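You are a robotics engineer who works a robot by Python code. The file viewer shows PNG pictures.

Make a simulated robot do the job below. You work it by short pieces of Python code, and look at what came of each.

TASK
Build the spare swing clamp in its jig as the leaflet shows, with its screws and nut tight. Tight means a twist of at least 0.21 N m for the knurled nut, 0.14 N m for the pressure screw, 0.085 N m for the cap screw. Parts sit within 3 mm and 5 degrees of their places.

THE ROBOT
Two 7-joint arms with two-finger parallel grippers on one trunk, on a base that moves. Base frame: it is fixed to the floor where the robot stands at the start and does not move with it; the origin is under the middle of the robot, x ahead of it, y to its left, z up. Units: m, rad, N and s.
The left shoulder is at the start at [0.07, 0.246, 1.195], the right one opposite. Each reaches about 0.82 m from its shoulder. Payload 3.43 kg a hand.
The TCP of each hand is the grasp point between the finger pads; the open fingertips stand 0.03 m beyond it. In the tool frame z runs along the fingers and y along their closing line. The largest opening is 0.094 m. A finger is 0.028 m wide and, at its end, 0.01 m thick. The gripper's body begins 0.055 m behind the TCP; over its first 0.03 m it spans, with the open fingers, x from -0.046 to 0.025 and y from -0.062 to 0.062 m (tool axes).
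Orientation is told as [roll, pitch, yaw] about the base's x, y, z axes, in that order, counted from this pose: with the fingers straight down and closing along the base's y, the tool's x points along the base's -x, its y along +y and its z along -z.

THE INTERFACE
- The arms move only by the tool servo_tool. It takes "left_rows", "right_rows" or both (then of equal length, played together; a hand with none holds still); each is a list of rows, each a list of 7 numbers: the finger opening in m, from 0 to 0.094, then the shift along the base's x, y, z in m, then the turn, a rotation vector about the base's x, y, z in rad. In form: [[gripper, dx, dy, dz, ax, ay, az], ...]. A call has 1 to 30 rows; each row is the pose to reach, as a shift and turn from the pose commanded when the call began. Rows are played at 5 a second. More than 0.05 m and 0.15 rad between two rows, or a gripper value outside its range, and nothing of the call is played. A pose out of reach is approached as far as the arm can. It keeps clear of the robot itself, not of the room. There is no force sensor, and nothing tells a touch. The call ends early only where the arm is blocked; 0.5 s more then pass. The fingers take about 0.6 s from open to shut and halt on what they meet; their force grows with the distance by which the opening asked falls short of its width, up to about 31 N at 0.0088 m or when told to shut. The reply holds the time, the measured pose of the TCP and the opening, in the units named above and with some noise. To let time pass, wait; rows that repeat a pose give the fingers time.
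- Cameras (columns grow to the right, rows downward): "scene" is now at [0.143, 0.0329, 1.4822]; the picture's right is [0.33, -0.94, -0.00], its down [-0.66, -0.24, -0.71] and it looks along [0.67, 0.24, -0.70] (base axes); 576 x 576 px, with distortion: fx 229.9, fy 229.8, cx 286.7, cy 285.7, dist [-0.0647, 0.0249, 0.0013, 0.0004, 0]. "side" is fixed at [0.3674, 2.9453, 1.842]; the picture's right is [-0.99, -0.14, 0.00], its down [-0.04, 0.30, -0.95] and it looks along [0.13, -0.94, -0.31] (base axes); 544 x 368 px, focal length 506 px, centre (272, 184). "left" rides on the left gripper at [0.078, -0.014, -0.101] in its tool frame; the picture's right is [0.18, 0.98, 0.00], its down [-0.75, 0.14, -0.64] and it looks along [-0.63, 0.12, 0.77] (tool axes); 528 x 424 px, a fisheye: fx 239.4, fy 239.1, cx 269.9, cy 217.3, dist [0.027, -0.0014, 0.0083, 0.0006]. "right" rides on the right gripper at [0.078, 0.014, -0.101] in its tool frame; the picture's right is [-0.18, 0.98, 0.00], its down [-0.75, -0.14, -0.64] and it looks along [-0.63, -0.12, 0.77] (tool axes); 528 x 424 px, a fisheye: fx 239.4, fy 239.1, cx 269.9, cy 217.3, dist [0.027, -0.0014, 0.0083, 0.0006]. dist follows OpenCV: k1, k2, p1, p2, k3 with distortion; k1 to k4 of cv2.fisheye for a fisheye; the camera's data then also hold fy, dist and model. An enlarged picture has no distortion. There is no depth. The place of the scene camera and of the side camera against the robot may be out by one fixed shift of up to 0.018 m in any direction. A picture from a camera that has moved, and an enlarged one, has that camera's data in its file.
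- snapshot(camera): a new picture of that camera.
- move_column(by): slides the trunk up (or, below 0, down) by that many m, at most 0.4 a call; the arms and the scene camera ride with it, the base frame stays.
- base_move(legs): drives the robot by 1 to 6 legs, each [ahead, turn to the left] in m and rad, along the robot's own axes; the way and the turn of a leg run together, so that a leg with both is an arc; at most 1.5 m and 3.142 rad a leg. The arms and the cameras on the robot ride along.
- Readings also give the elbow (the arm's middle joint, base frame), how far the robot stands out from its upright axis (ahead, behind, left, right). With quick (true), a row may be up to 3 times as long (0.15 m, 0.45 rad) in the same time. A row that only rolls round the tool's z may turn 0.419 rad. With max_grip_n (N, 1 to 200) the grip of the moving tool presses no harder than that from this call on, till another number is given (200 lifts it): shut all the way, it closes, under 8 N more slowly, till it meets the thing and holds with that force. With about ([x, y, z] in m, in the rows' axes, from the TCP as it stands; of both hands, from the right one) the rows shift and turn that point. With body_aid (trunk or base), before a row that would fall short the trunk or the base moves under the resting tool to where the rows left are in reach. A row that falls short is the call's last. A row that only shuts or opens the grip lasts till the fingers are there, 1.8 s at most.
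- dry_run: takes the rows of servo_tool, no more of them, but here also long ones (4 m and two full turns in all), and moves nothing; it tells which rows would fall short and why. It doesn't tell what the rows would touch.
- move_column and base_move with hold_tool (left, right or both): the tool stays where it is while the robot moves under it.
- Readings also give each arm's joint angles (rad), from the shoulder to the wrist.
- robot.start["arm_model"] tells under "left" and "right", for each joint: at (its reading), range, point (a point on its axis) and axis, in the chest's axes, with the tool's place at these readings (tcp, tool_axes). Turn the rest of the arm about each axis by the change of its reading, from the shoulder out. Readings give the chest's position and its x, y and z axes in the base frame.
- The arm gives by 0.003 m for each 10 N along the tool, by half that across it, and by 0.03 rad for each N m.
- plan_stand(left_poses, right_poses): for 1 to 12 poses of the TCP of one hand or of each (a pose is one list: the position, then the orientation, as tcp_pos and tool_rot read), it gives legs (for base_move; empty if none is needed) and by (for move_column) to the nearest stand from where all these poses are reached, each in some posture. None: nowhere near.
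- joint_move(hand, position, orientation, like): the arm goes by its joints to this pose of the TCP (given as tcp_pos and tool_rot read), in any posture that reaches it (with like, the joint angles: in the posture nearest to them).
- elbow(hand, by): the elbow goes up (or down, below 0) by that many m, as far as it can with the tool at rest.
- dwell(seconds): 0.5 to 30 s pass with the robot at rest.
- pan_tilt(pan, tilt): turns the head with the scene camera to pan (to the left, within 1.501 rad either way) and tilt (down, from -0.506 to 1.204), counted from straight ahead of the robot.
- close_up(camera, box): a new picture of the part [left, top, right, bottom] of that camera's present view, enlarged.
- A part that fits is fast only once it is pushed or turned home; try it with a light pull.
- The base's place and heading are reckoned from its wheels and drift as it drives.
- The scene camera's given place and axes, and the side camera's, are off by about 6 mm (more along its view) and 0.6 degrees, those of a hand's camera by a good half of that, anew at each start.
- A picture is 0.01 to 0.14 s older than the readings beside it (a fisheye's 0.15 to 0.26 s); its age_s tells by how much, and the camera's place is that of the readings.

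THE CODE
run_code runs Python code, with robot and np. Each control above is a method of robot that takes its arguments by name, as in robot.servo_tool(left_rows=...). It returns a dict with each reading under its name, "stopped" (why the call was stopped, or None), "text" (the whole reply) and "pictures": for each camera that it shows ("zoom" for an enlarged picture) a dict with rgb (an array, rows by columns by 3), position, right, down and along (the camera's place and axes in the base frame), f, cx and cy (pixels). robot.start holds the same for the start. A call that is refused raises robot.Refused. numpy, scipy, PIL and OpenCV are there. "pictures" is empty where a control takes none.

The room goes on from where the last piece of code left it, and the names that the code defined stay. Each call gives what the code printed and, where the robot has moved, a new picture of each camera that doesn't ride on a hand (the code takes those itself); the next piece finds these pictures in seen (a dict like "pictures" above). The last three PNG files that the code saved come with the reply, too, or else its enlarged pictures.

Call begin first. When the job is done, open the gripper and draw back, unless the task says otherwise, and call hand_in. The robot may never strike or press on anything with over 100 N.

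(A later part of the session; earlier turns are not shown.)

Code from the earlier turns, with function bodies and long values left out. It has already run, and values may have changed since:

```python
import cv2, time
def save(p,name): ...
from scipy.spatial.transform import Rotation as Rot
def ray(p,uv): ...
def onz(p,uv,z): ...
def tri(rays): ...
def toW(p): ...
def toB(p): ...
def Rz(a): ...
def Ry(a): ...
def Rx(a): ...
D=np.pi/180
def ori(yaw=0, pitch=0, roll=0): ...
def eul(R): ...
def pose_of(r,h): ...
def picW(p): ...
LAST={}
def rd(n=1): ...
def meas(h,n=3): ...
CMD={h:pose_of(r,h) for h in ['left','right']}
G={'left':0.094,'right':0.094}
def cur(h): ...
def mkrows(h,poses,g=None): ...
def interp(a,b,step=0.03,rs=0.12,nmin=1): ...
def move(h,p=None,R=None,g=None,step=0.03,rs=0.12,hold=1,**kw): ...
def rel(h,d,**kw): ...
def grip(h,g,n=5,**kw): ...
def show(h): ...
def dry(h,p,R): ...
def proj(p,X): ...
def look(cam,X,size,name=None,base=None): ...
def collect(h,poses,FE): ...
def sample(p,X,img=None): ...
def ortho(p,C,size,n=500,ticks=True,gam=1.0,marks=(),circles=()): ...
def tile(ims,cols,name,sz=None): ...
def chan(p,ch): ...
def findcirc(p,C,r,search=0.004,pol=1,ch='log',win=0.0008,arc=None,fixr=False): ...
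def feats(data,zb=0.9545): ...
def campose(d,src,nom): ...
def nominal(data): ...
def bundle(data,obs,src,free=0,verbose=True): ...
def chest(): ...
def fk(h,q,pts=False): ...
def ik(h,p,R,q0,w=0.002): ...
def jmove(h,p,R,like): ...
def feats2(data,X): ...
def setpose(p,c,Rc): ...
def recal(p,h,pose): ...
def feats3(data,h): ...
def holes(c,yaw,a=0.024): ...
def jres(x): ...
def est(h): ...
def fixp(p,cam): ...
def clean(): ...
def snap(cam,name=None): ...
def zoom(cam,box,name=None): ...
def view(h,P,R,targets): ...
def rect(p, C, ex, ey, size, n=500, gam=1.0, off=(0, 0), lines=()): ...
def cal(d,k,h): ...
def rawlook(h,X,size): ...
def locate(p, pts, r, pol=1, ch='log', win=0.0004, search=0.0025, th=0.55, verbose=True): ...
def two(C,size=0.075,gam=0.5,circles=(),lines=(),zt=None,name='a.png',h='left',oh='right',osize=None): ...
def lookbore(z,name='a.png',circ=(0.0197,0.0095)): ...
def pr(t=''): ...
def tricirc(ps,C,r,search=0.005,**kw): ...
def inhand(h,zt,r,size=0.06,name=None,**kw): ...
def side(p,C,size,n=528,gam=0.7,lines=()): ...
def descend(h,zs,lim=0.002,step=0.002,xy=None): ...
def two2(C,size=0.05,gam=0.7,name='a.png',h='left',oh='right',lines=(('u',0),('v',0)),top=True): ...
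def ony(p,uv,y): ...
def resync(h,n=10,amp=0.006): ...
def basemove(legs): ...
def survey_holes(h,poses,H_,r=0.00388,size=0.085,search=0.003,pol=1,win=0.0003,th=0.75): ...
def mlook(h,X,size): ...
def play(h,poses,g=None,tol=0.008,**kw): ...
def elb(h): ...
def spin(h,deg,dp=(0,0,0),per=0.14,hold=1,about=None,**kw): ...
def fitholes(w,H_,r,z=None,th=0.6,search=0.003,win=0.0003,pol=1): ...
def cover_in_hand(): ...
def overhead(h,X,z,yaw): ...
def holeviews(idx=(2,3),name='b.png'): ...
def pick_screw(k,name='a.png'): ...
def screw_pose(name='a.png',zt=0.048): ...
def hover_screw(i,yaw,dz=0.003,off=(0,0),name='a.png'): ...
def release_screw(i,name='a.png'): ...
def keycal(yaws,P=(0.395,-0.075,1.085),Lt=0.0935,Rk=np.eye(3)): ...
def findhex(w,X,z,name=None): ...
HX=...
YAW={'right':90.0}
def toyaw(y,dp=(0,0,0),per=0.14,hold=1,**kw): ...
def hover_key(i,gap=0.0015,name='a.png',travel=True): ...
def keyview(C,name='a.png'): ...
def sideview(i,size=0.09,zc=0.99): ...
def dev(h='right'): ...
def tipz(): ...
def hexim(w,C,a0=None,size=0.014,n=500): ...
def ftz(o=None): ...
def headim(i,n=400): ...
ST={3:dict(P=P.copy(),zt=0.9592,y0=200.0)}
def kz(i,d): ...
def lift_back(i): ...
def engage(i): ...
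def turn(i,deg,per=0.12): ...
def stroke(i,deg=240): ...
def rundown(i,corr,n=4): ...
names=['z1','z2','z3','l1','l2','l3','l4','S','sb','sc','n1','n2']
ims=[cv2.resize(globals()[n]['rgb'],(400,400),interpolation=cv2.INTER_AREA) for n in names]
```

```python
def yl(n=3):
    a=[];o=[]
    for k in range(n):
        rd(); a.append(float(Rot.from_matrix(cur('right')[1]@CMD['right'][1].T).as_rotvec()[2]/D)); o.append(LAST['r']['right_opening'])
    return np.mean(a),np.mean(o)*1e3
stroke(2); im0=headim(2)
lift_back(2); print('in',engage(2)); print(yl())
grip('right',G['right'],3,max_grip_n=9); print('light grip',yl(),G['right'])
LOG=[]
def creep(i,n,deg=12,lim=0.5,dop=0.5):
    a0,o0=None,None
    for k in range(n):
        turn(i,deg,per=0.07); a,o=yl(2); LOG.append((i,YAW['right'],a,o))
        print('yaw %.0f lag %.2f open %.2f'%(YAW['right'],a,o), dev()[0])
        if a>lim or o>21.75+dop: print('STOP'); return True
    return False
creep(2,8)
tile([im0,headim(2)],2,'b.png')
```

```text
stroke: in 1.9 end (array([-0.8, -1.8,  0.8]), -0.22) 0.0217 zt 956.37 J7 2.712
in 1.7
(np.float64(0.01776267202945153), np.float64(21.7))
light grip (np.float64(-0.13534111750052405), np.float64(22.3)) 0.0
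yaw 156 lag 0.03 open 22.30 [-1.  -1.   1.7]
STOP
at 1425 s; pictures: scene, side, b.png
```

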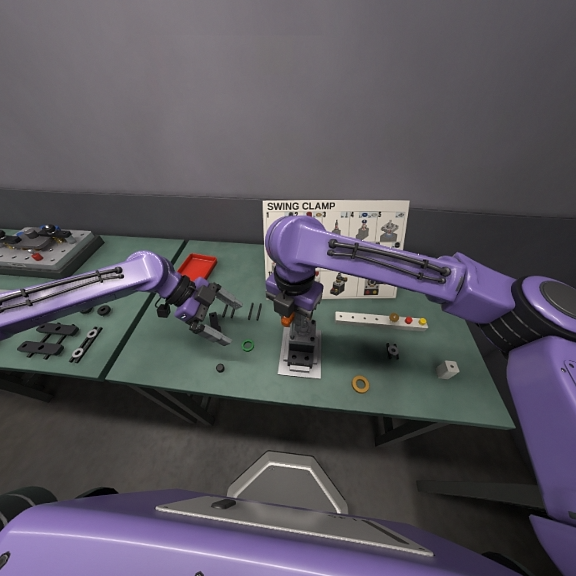

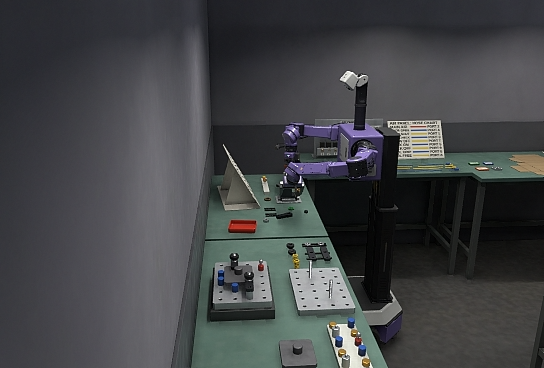

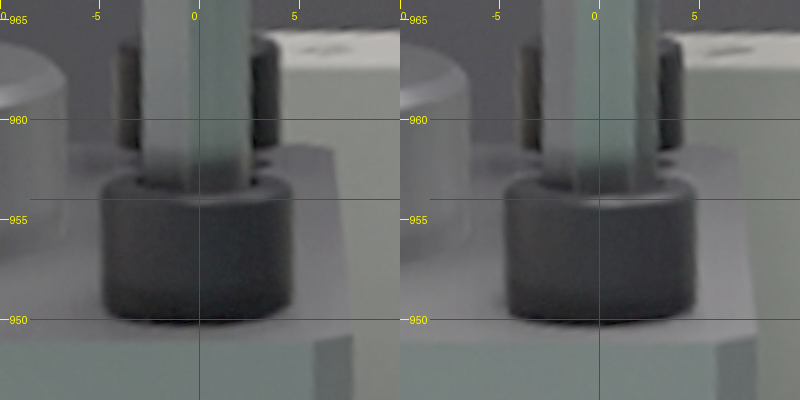

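```python
def creep(i,n,deg=10,lim=0.5,dop=0.4,o0=22.3):
    for k in range(n):
        turn(i,deg,per=0.06); a,o=yl(2); LOG.append((i,YAW['right'],a,o))
        print('yaw %.0f lag %.2f open %.2f'%(YAW['right'],a,o), dev()[0])
        if a>lim or o>o0+dop: print('STOP'); return True
    return False
rel('right',(0,0,0.0007))
creep(2,20)
tile([im0,headim(2)],2,'b.png')
```

```text
yaw 146 lag -0.11 open 22.30 [-1.  -1.1  1. ]
yaw 136 lag 0.15 open 22.30 [-1.  -1.1  0.9]
yaw 126 lag -0.11 open 22.30 [-1.1 -1.1  1. ]
yaw 116 lag -0.13 open 22.30 [-1.2 -1.2  0.9]
yaw 106 lag -0.22 open 22.30 [-1.1 -1.1  0.9]
yaw 96 lag -0.07 open 22.30 [-1.2 -1.2  0.8]
yaw 86 lag 0.13 open 22.30 [-1.1 -1.2  0.9]
yaw 76 lag 0.10 open 22.30 [-1.1 -1.   0.9]
yaw 66 lag 0.14 open 22.30 [-1.3 -0.9  0.8]
yaw 56 lag 0.11 open 22.30 [-1.1 -0.8  0.8]
yaw 46 lag -0.26 open 22.30 [-1.3 -1.1  0.9]
yaw 36 lag -0.12 open 22.30 [-0.5 -0.3 -0.3]
yaw 26 lag 0.03 open 22.30 [-0.4 -0.1 -0.3]
yaw 16 lag 0.23 open 22.30 [-0.2 -0.2 -0.2]
yaw 6 lag 0.15 open 22.30 [-0.3 -0.1 -0.2]
yaw -4 lag 0.35 open 22.30 [-0.1  0.1 -0.3]
yaw -14 lag 0.06 open 22.30 [ 0.  -0.1 -0.3]
yaw -24 lag 0.30 open 22.30 [ 0.5 -1.6  0.9]
yaw -34 lag 0.10 open 22.30 [ 0.5 -1.7  0.8]
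yaw -44 lag 0.21 open 22.30 [ 0.3 -1.6  0.8]
at 1466 s; pictures: scene, side, b.png
```

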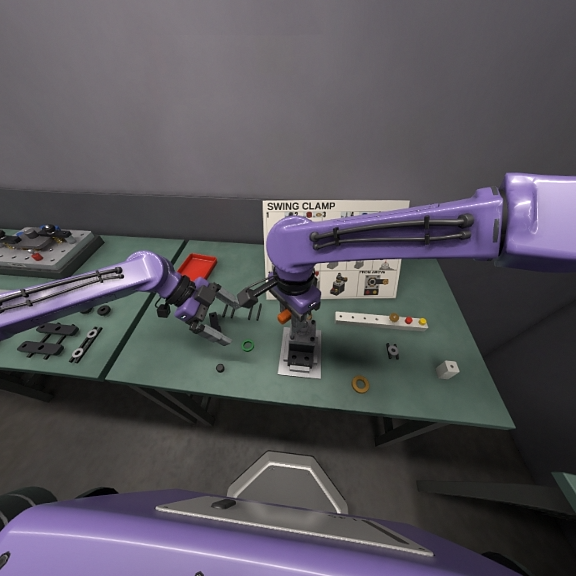

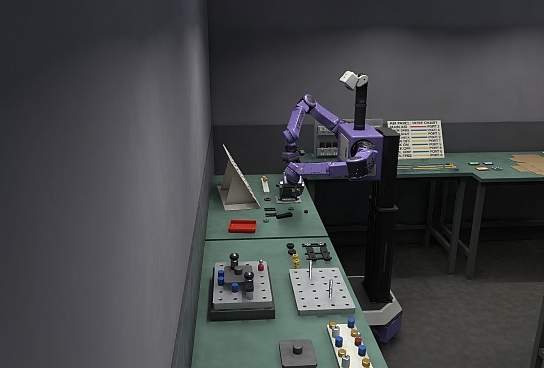

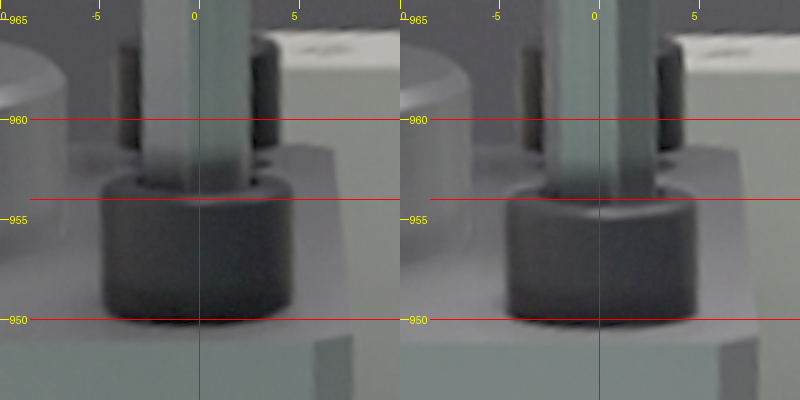

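```python
im0=headim(2)
creep(2,3)
tile([im0,headim(2)],2,'b.png'); print(yl(6))
```

```text
yaw -54 lag 0.16 open 22.30 [ 0.5 -1.6  0.8]
yaw -64 lag 0.25 open 22.30 [ 0.2 -1.6  0.9]
yaw -74 lag -0.01 open 22.30 [ 0.  -0.1 -0.5]
(np.float64(-0.010485101304462495), np.float64(22.3))
at 1475 s; pictures: scene, side, b.png
```

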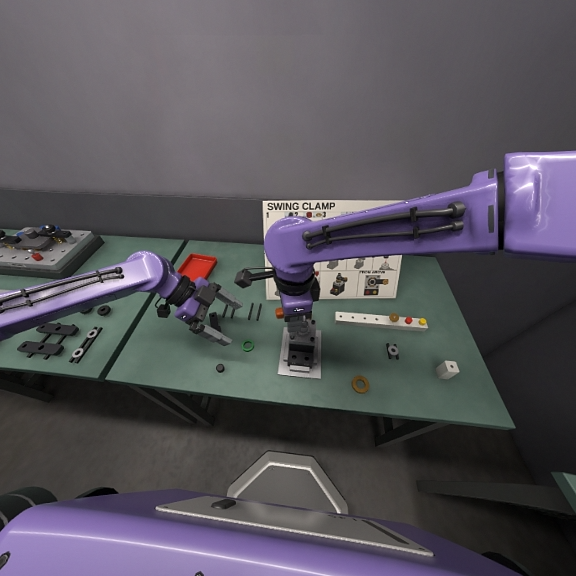

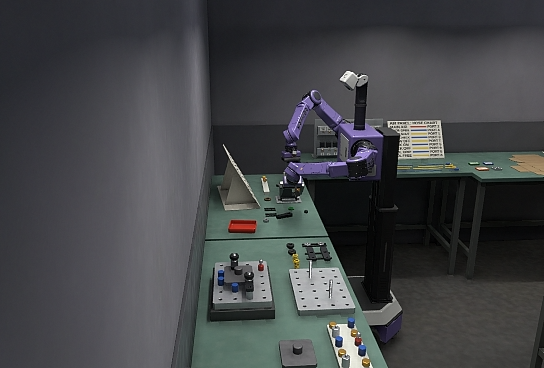

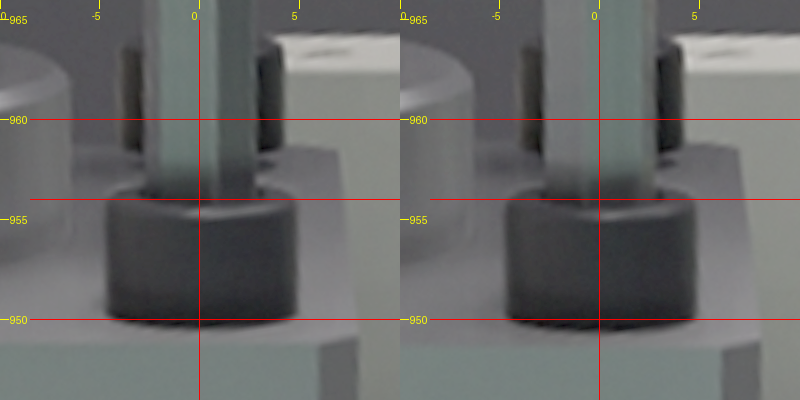

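```python
def reseat(i,lift=0.0007):
    s=ST[i]; y=YAW['right']+3
    while y+60<=205: y+=60
    s['y0']=y
    toyaw(YAW['right']+3,per=0.05)
    grip('right',0.0,3,max_grip_n=31)
    lift_back(i); d=engage(i); rel('right',(0,0,lift)); grip('right',0.0,3,max_grip_n=9); print('in',d,'y0',y,yl(2))
reseat(2)
creep(2,14)
tile([im0,headim(2)],2,'b.png'); print(yl(4),ST[2])
```

```text
in 1.9 y0 169.5 (np.float64(0.1627180376407058), np.float64(21.9))
yaw 152 lag -0.04 open 21.90 [ 1.3 -0.8  0.7]
yaw 142 lag -0.12 open 21.90 [-0.2 -1.4  0.8]
yaw 132 lag -0.03 open 21.90 [-0.7 -1.5  0.8]
yaw 122 lag 0.03 open 21.90 [-0.6 -1.6  0.8]
yaw 112 lag 0.03 open 21.90 [-0.5 -1.7  0.8]
yaw 102 lag 0.00 open 21.90 [-0.6 -1.6  0.8]
yaw 92 lag 0.00 open 21.90 [-0.7 -1.7  0.8]
yaw 82 lag -0.08 open 22.20 [-0.2 -0.6  0.7]
yaw 72 lag -0.05 open 22.20 [-0.3 -0.7  0.8]
yaw 62 lag 0.12 open 22.20 [-0.3 -0.6  0.8]
yaw 52 lag -0.07 open 22.20 [-0.3 -0.5  0.8]
yaw 42 lag 0.24 open 22.30 [-0.3 -0.5  0.8]
yaw 32 lag -0.07 open 23.30 [-0.3 -0.4  0.9]
STOP
(np.float64(-0.07058878971302955), np.float64(23.3)) {'P': array([0.4254, 0.0305, 0.9597]), 'zt': np.float64(0.9553333333333346), 'y0': 169.5}
at 1519 s; pictures: scene, side, b.png
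```

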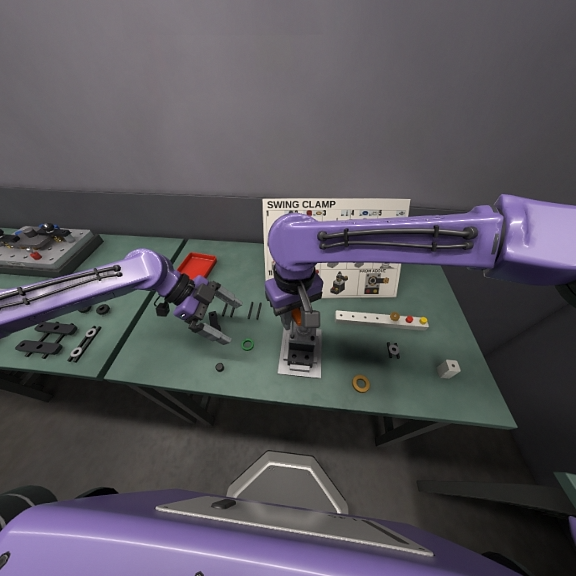

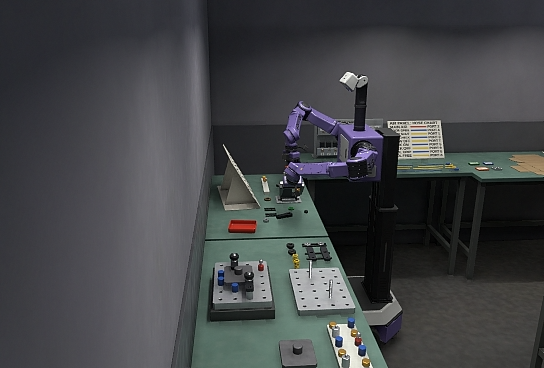

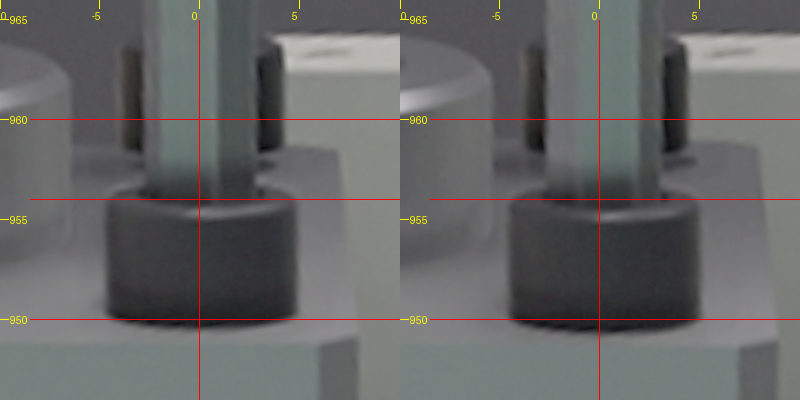

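```python
print(yl(6), LAST['r']['text'])
turn(2,4,per=0.04); print(yl(6))
w_=snap('right')
grip('right',0.0,4,max_grip_n=13); print('13N',yl(6))
tile([w_,snap('right')],2,'b.png')
```

```text
(np.float64(-0.07058878971302955), np.float64(23.21666666666666)) time: 1522.5
left_tcp_pos: [0.6037, 0.4624, 0.9853]
left_tool_rot: [-0.003, -0.736, -1.359]
left_opening: 0.0941
left_joint angles: [1.822, 1.258, 1.138, 2.025, -0.621, -1.1, -0.826]
left_elbow: [0.2804, 0.7249, 1.1945]
right_tcp_pos: [0.6254, 0.2982, 1.0456]
right_tool_rot: [-0.001, 0.0, 0.776]
right_opening: 0.0232
right_joint angles: [2.101, 0.25, 1.206, 1.752, -0.639, -1.536, 1.239]
right_elbow: [0.5974, -0.0264, 1.3128]
trunk travel left (down, up): [-0.759, 0.081]
robot x, y, heading: [0.2175, 0.1801, 0.224]
stands out: [0.504, 0.272, 0.586, 0.355]
chest position: [0.2155, 0.1813, 1.1771]
chest axes: [[0.9743, 0.2253, 0.0], [-0.2253, 0.9743, -0.0001], [0.0, 0.0, 1.0]]
head pan, tilt: [0.101, 0.848]
(np.float64(-0.024112157558761116), np.float64(23.933333333333334))
13N (np.float64(0.37700580955789076), np.float64(23.750000000000004))
at 1531 s; pictures: scene, side, b.png
```

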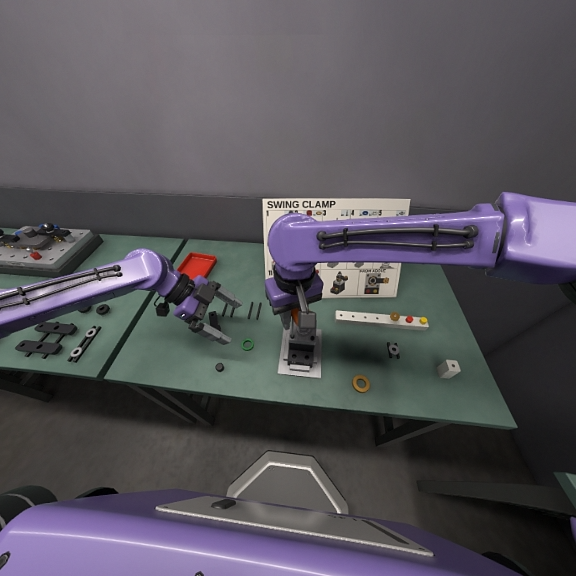

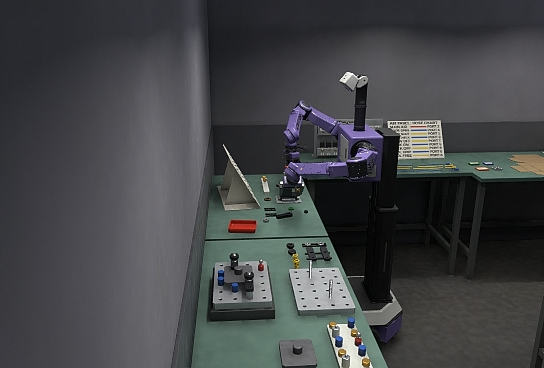

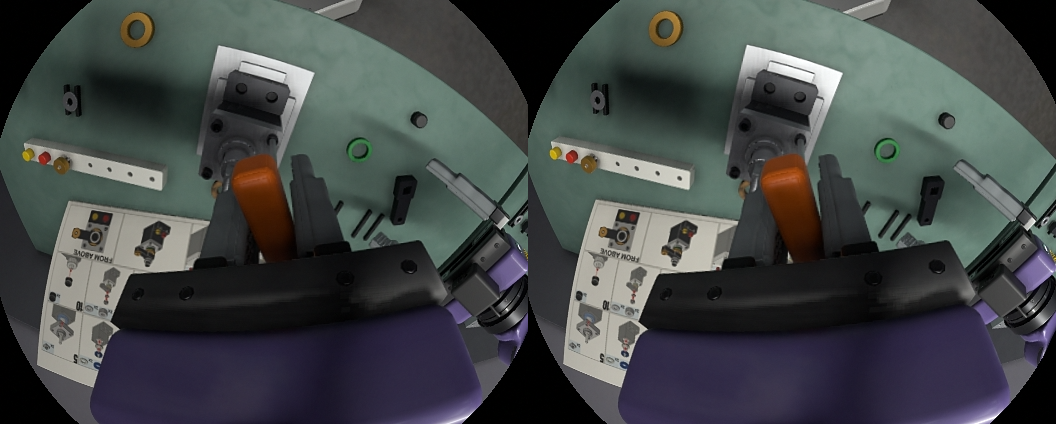

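```python
grip('right',0.0,4,max_grip_n=17); print('17N',yl(4))
for k in range(3):
    toyaw(YAW['right']+3,per=0.04); print(YAW['right'],yl(2))
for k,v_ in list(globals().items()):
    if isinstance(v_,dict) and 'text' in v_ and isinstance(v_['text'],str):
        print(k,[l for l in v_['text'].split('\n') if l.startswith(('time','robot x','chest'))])
```

```text
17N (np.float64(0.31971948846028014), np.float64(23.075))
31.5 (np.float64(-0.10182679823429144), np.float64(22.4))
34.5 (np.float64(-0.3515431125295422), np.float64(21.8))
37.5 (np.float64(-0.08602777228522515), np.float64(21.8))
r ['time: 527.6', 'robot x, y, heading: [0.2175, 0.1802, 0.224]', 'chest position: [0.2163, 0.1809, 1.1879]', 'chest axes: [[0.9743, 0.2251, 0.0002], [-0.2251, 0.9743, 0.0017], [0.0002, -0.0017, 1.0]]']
at 1540 s; pictures: scene, side
```

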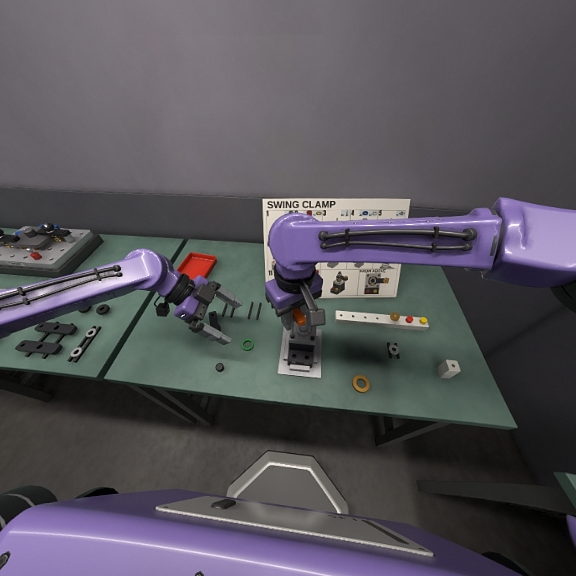

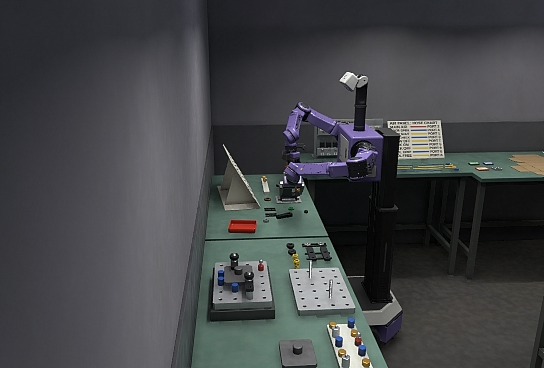

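```python
toyaw(31.5,per=0.04); print(YAW['right'],yl(2))
toyaw(28.5,per=0.04); print(YAW['right'],yl(2))
toyaw(33.5,per=0.04); print(YAW['right'],yl(2))
grip('right',0.0,4,max_grip_n=31); print(yl(2))
TIGHT={2:(33.5,ST[2]['zt'])}
move('right',kz(2,0.004),step=0.002); rd(); print(dev())
toyaw(90)
tile([headim(2),snap('right')[ 'rgb'][:400,64:464]],2,'b.png')
for i in (1,3,0): HX[i]=(np.r_[ST[i]['P'][:2],ST[i]['zt']],ST[i]['y0'])
hover_key(1)
```

```text
31.5 (np.float64(0.21322808981229124), np.float64(21.8))
28.5 (np.float64(0.1765375138943725), np.float64(22.2))
33.5 (np.float64(-0.15431427933947406), np.float64(21.7))
(np.float64(-0.0966750710583992), np.float64(21.7))
(array([ 0.4, -1.5, -0.7]), -0.1)
right at [ 0.4731 -0.0177  1.0532] ypr [166.16  -0.11  -0.11] open 0.0214 | meas-cmd mm [-0.   0.5  1. ] q [1.564, 0.412, 1.752, 1.686, -0.794, -2.176, -0.848]
at 1560 s; pictures: scene, side, b.png, a.png
```

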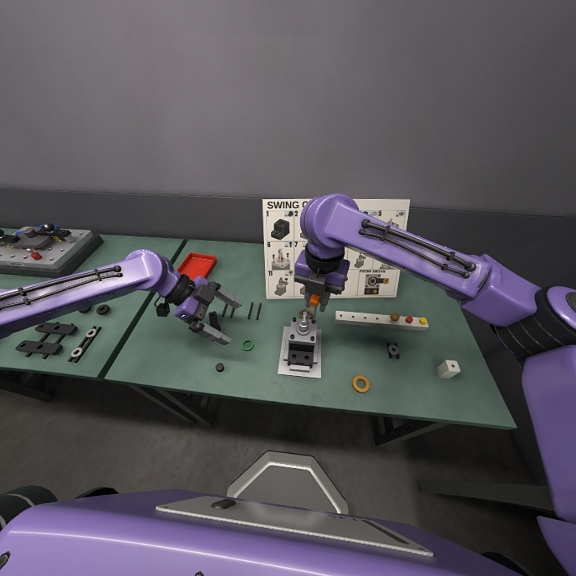

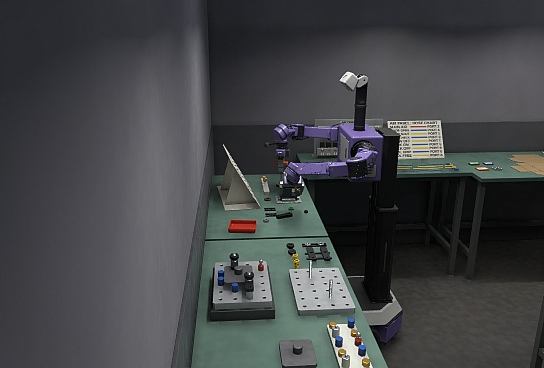

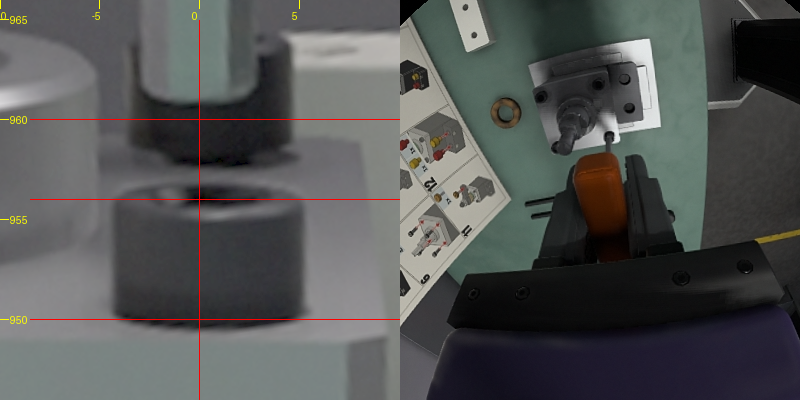

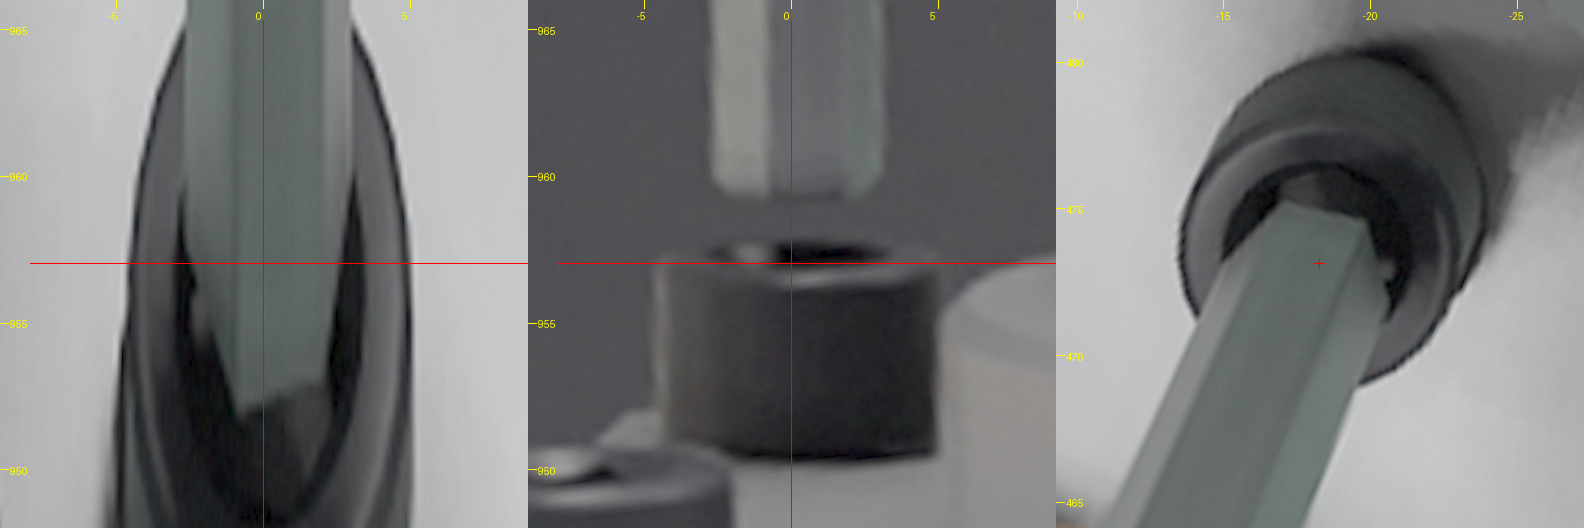

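```python
def tighten(i,first=True):
    if first: stroke(i)
    for rep in range(3):
        s=ST[i]; y=YAW['right']+3
        while y+60<=205: y+=60
        s['y0']=y
        toyaw(YAW['right']+3,per=0.05); grip('right',0.0,2,max_grip_n=31)
        lift_back(i); d=engage(i); rel('right',(0,0,0.0007)); grip('right',0.0,3,max_grip_n=12)
        a,o0=yl(1); print('in',d,'y0',y,'base',o0); out=[]
        hit=False
        while YAW['right']-9>=-66:
            turn(i,9,per=0.06); a,o=yl(1); out.append('%.0f:%.2f/%.1f'%(YAW['right'],a,o))
            if o>22.6 or a>0.7: hit=True; break
        print(' '.join(out))
        if hit: break
    else: raise RuntimeError('no stop found')
    print('zt',ST[i]['zt'])
    grip('right',0.0,4,max_grip_n=17); a,o=yl(2); print('17N',a,o)
    for k in range(4):
        if o>22.7: break
        turn(i,3,per=0.04); a,o=yl(2); print(YAW['right'],a,o)
    return o
def unwind(i,o):
    toyaw(YAW['right']+min(8,3+(o-21.8)*3.5),per=0.04); print('unwound',YAW['right'],yl(1))
    grip('right',0.0,4,max_grip_n=31); print(yl(1)); TIGHT[i]=(YAW['right'],ST[i]['zt'])
    move('right',kz(i,0.004),step=0.002); toyaw(90)
o=tighten(1); save(headim(1),'b.png')
```

```text
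stroke: in 1.8 end (array([ 0.3, -1.9,  1.7]), 0.28) 0.0214 zt 956.37 J7 2.754
in 0.7 y0 166.0 base 22.0
150:-0.00/22.0 141:0.18/22.0 132:-0.11/22.0 123:0.07/22.0 114:0.13/22.0 105:0.14/22.0 96:0.14/22.0 87:0.09/22.0 78:0.21/22.0 69:0.27/22.0 60:0.22/22.0 51:0.05/22.0 42:0.17/22.0 33:0.06/22.0 24:-0.05/22.0 15:-0.10/22.0 6:0.07/22.0 -3:-0.04/22.0 -12:-0.09/22.0 -21:0.09/22.0 -30:-0.08/22.0 -39:0.15/22.0 -48:0.22/22.0 -57:0.11/22.0 -66:0.17/22.0
   not in (3.6), searching
   not in (3.6), searching
in 2.0 y0 177.0 base 22.0
119:-0.05/22.0 110:0.29/22.0 101:0.13/22.0 92:0.19/22.0 83:0.14/22.0 74:0.03/22.0 65:0.20/22.0 56:0.04/22.0 47:0.21/22.0 38:0.16/22.0 29:0.11/22.0 20:0.34/22.1 11:-0.06/22.1 2:0.12/22.1 -7:0.41/25.1
zt 0.9553666666666644
17N 0.640139666115327 25.1
at 1683 s; pictures: scene, side, b.png
```

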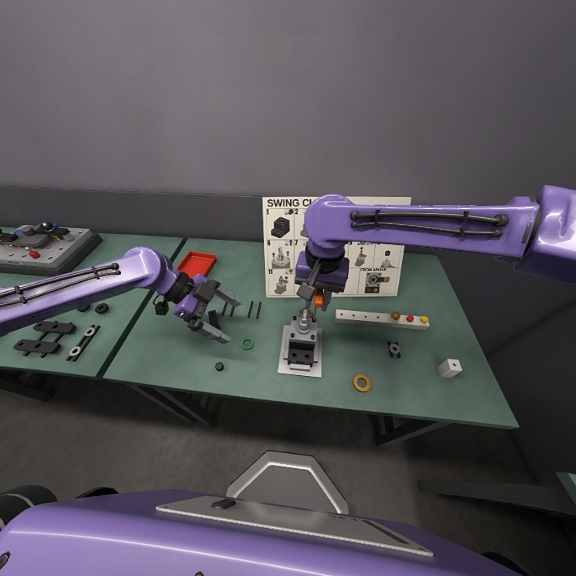

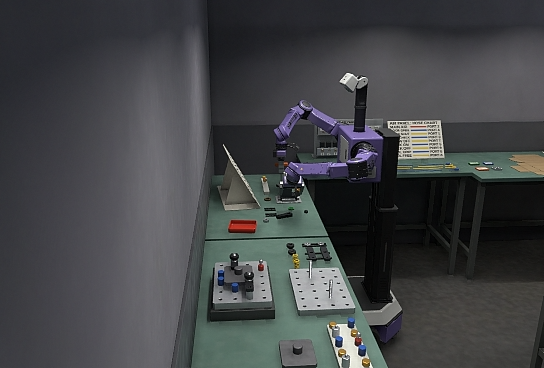

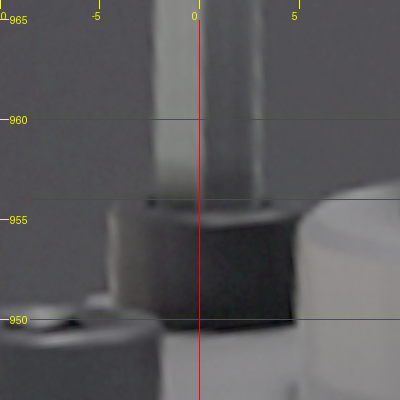

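```python
def unwind(i):
    for k in range(6):
        toyaw(YAW['right']+2.5,per=0.04); a,o=yl(1); print('unwind',YAW['right'],round(a,2),o)
        if o<22.15: break
    toyaw(YAW['right']+1,per=0.04)
    grip('right',0.0,4,max_grip_n=31); print(yl(1)); TIGHT[i]=(YAW['right'],ST[i]['zt'])
    move('right',kz(i,0.004),step=0.002); toyaw(90)
unwind(1); save(headim(1),'b.png'); hover_key(3)
```

```text
unwind -4.5 0.43 24.2
unwind -2.0 0.28 22.9
unwind 0.5 0.3 22.1
(np.float64(0.1615774846961129), np.float64(21.5))
right at [ 0.4239 -0.0187  1.0532] ypr [-156.99   -0.11   -0.11] open 0.0215 | meas-cmd mm [-1.  -0.4  0.8] q [1.431, 0.424, 1.904, 1.862, -0.714, -2.382, -1.218]
at 1703 s; pictures: scene, side, b.png, a.png
```

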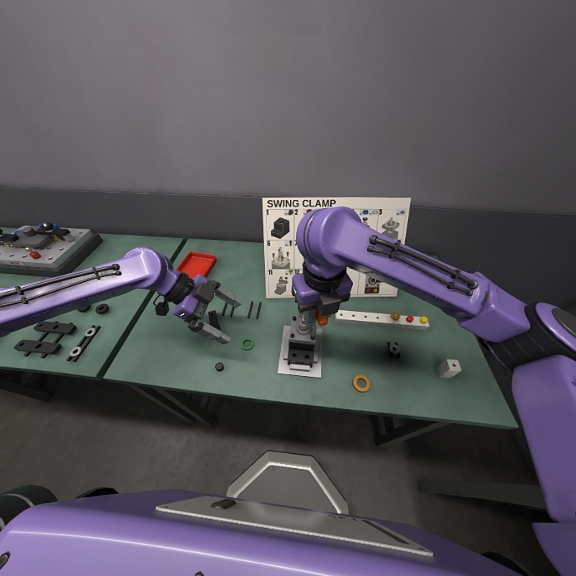

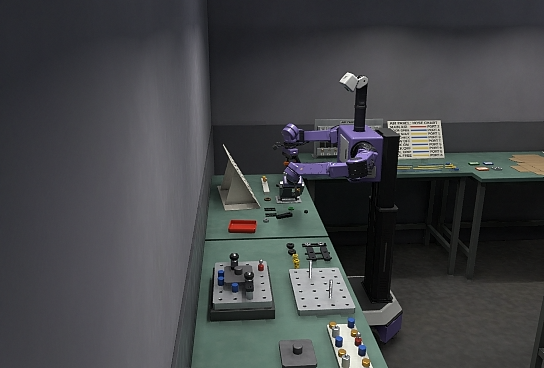

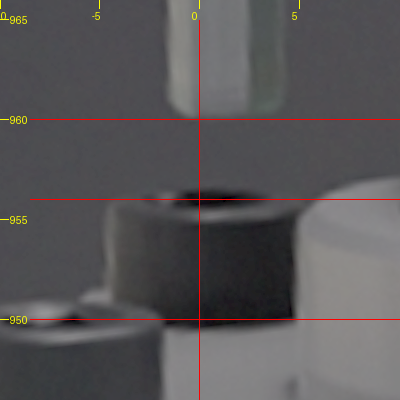

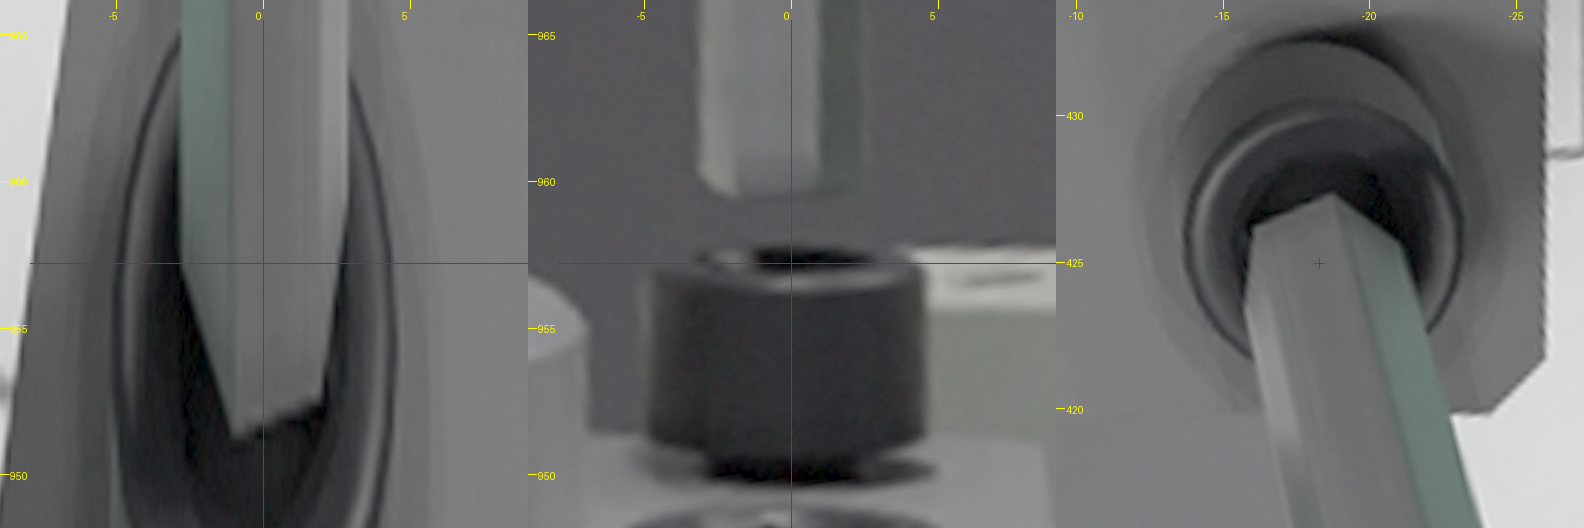

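```python
o=tighten(3); save(headim(3),'b.png')
```

```text
not in (3.3), searching
   not in (3.4), searching
   not in (4.3), searching
   not in (3.4), searching
Traceback (most recent call last):
  File "code142", line 1, in <module>
    o=tighten(3); save(headim(3),'b.png')
  File "code140", line 2, in tighten
    if first: stroke(i)
              ~~~~~~^^^
  File "code123", line 23, in stroke
    s=ST[i]; lift_back(i); d=engage(i); ye=s['y0']-deg-3
                             ~~~~~~^^^
  File "code123", line 17, in engage
    if d>2.4: raise RuntimeError('key not in')
              ^^^^^^^^^^^^^^^^^^^^^^^^^^^^^^^^
RuntimeError: key not in
at 1738 s; pictures: scene, side
```

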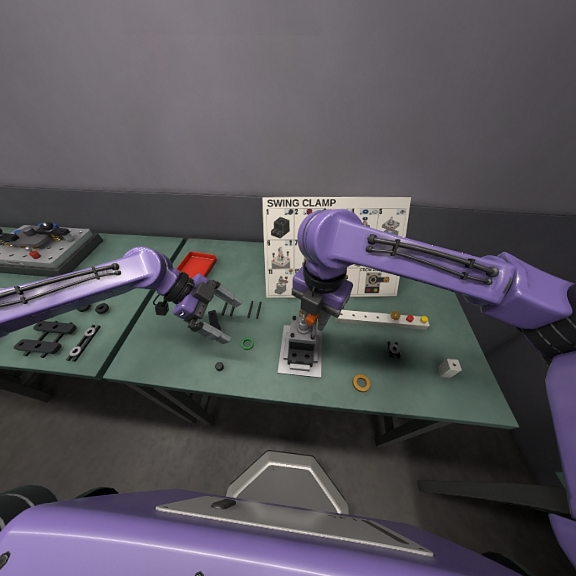

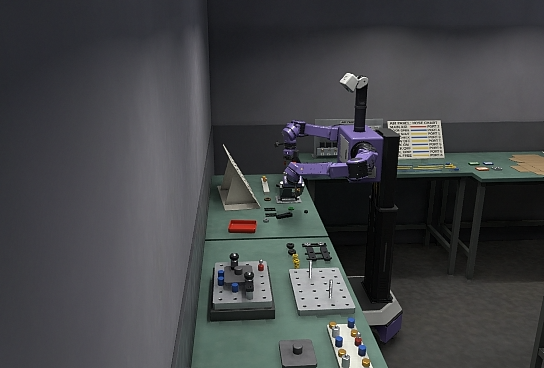

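```python
print(YAW,dev(),LAST['r']['right_opening'])
keyview(HX[3][0],'a.png')
move('right',kz(3,0.001),step=0.002); rd(); print(dev())
keyview(HX[3][0],'b.png')
```

```text
{'right': 154.0} (array([-0. , -0.9,  3.7]), -0.05) 0.0215
(array([-0.5, -0.5,  0.4]), 0.13)
at 1740 s; pictures: scene, side, a.png, b.png
```

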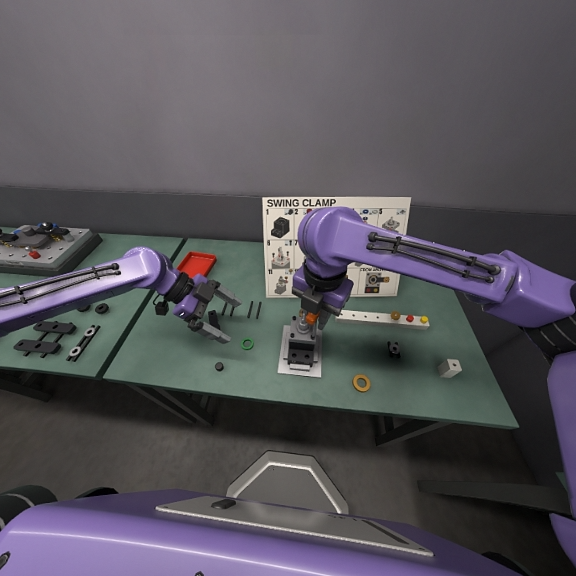

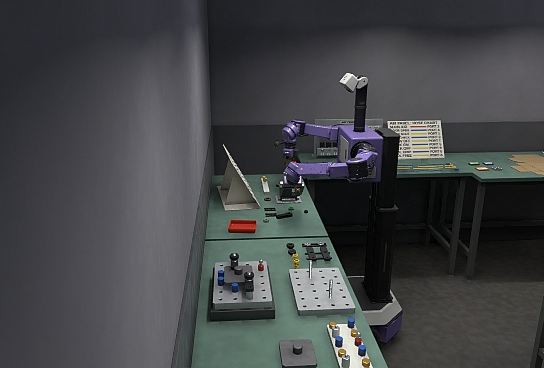

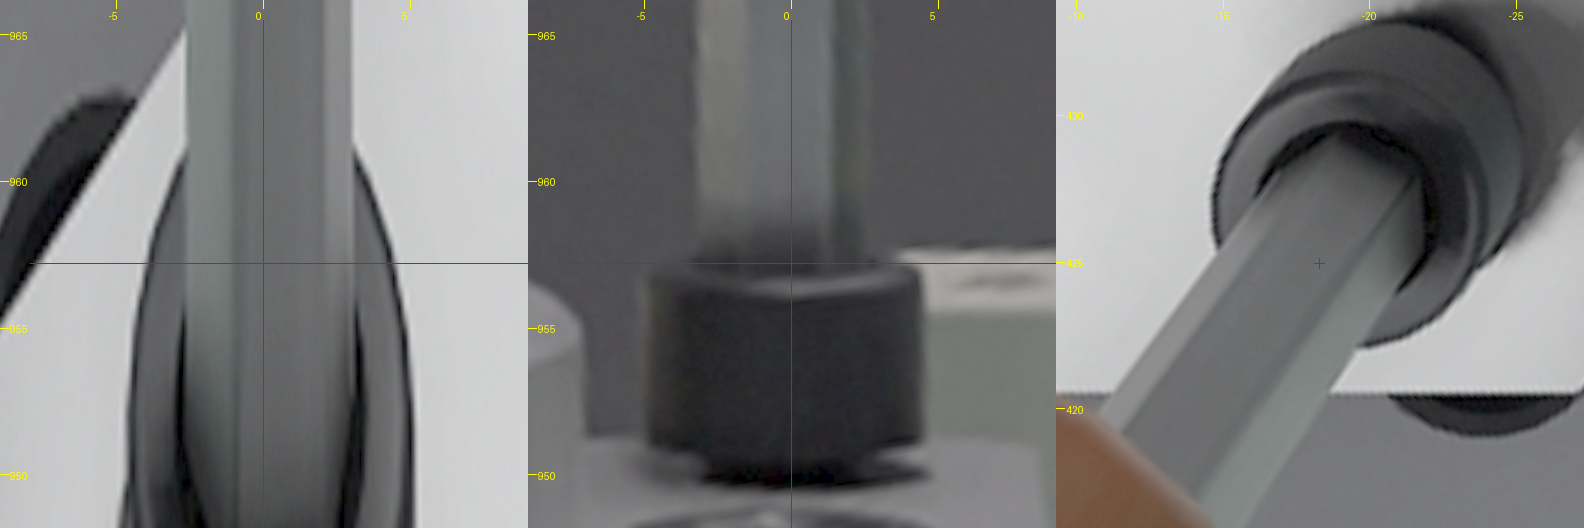

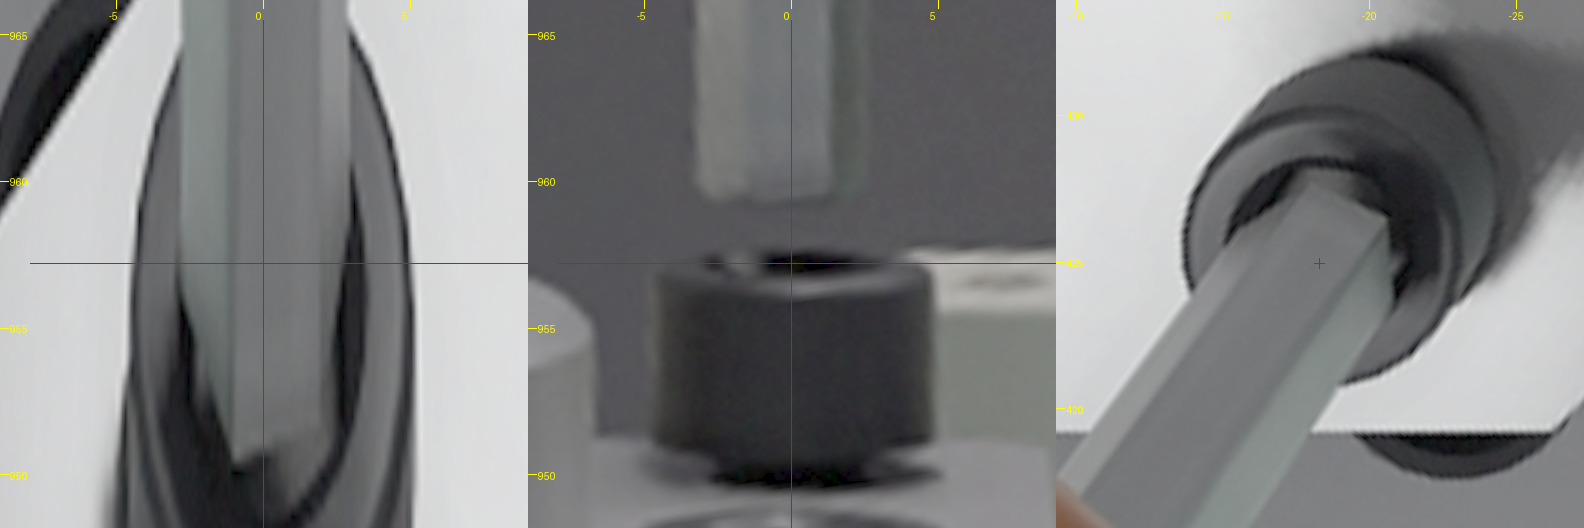

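```python
LT=0.0930
ST[3]['P']=ST[3]['P']+np.array([-0.0004,0.0005,0])
def engage(i,ntry=9):
    s=ST[i]
    move('right',kz(i,0.0005),step=0.002); move('right',kz(i,-0.0022),step=0.0015)
    toyaw(YAW['right']-14,per=0.04); move('right',kz(i,-0.0050),step=0.0015); rd(); d=dev()[0][2]
    k=0
    while d>2.4 and k<ntry:
        k+=1; print('   not in (%.1f) at %.0f'%(d,YAW['right']))
        move('right',kz(i,0.001),step=0.003); toyaw(YAW['right']-7,per=0.14)
        move('right',kz(i,-0.0022),step=0.0015); toyaw(YAW['right']-5,per=0.03)
        move('right',kz(i,-0.0050),step=0.0015); rd(); d=dev()[0][2]
    if d>2.4: raise RuntimeError('key not in')
    return d
toyaw(205); d=engage(3); print(d,YAW); keyview(HX[3][0])
```

```text
1.7 {'right': 191}
at 1746 s; pictures: scene, side, a.png
```

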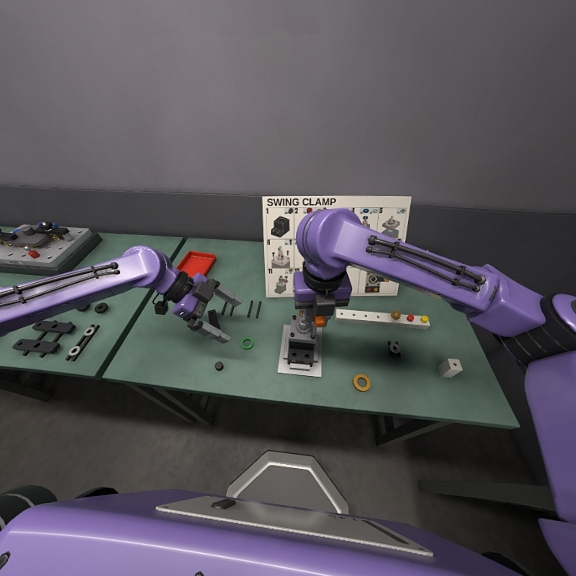

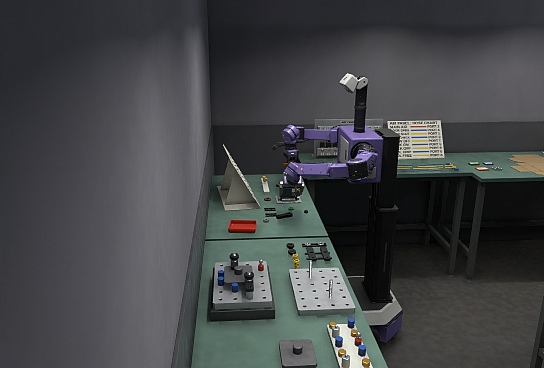

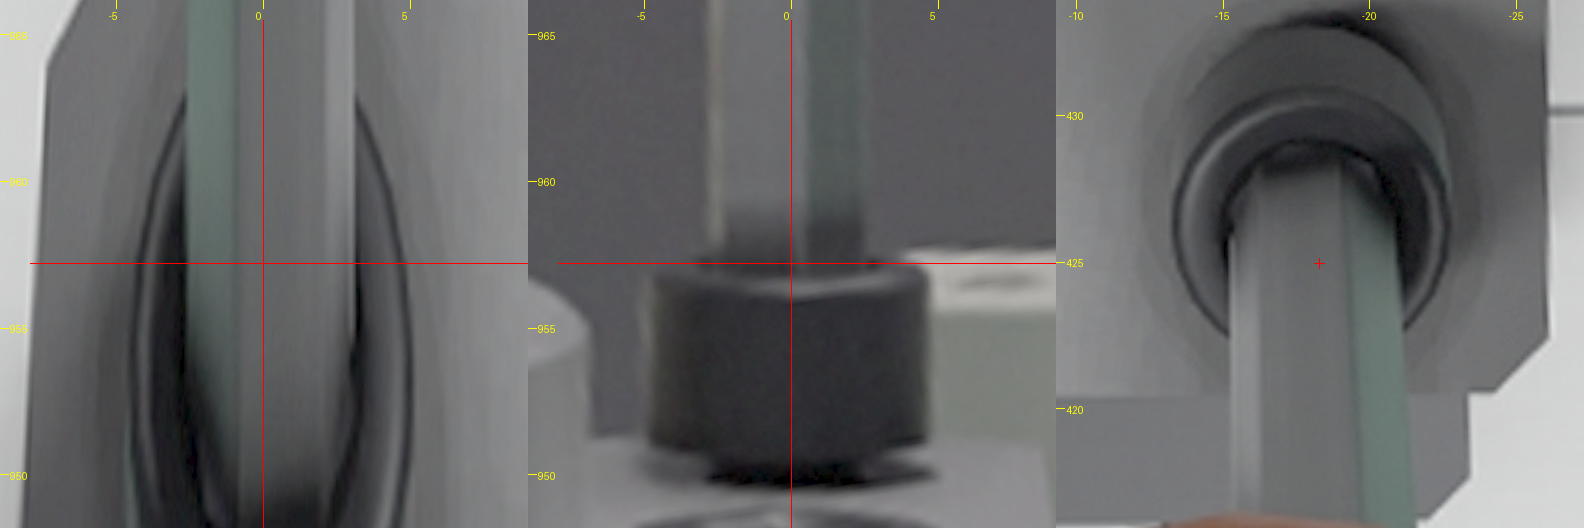

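```python
turn(3,240); rd(); print(dev(),ST[3],YAW); im0=headim(3)
o=tighten(3,first=False); tile([im0,headim(3)],2,'b.png')
```

```text
(array([-0.1, -1.8,  1.5]), 0.13) {'P': array([ 0.4245, -0.0178,  0.9597]), 'zt': 0.9565333333333332, 'y0': 203.0} {'right': -49}
   not in (2.8) at 187
   not in (4.0) at 175
   not in (4.6) at 163
   not in (4.5) at 151
   not in (2.9) at 139
   not in (2.8) at 127
   not in (4.8) at 115
   not in (3.9) at 103
   not in (5.2) at 91
in 2.3 y0 194 base 22.0
70:-0.04/22.0 61:0.13/22.0 52:-0.09/22.0 43:0.20/22.0 34:0.21/22.0 25:0.21/22.0 16:-0.01/22.0 7:0.05/22.0 -2:0.17/22.0 -11:-0.00/22.0 -20:0.12/22.0 -29:0.12/22.0 -38:0.07/22.0 -47:-0.04/22.0 -56:0.02/22.0 -65:0.20/22.0
   not in (3.2) at 171
   not in (5.1) at 159
   not in (6.0) at 147
   not in (4.6) at 135
   not in (5.6) at 123
   not in (3.5) at 111
   not in (2.9) at 99
   not in (2.8) at 87
   not in (4.2) at 75
Traceback (most recent call last):
  File "code145", line 2, in <module>
    o=tighten(3,first=False); tile([im0,headim(3)],2,'b.png')
  File "code140", line 8, in tighten
    lift_back(i); d=engage(i); rel('right',(0,0,0.0007)); grip('right',0.0,3,max_grip_n=12)
                    ~~~~~~^^^
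  File "code144", line 13, in engage
    if d>2.4: raise RuntimeError('key not in')
              ^^^^^^^^^^^^^^^^^^^^^^^^^^^^^^^^
RuntimeError: key not in
at 1894 s; pictures: scene, side, 3177_zoom.png
```

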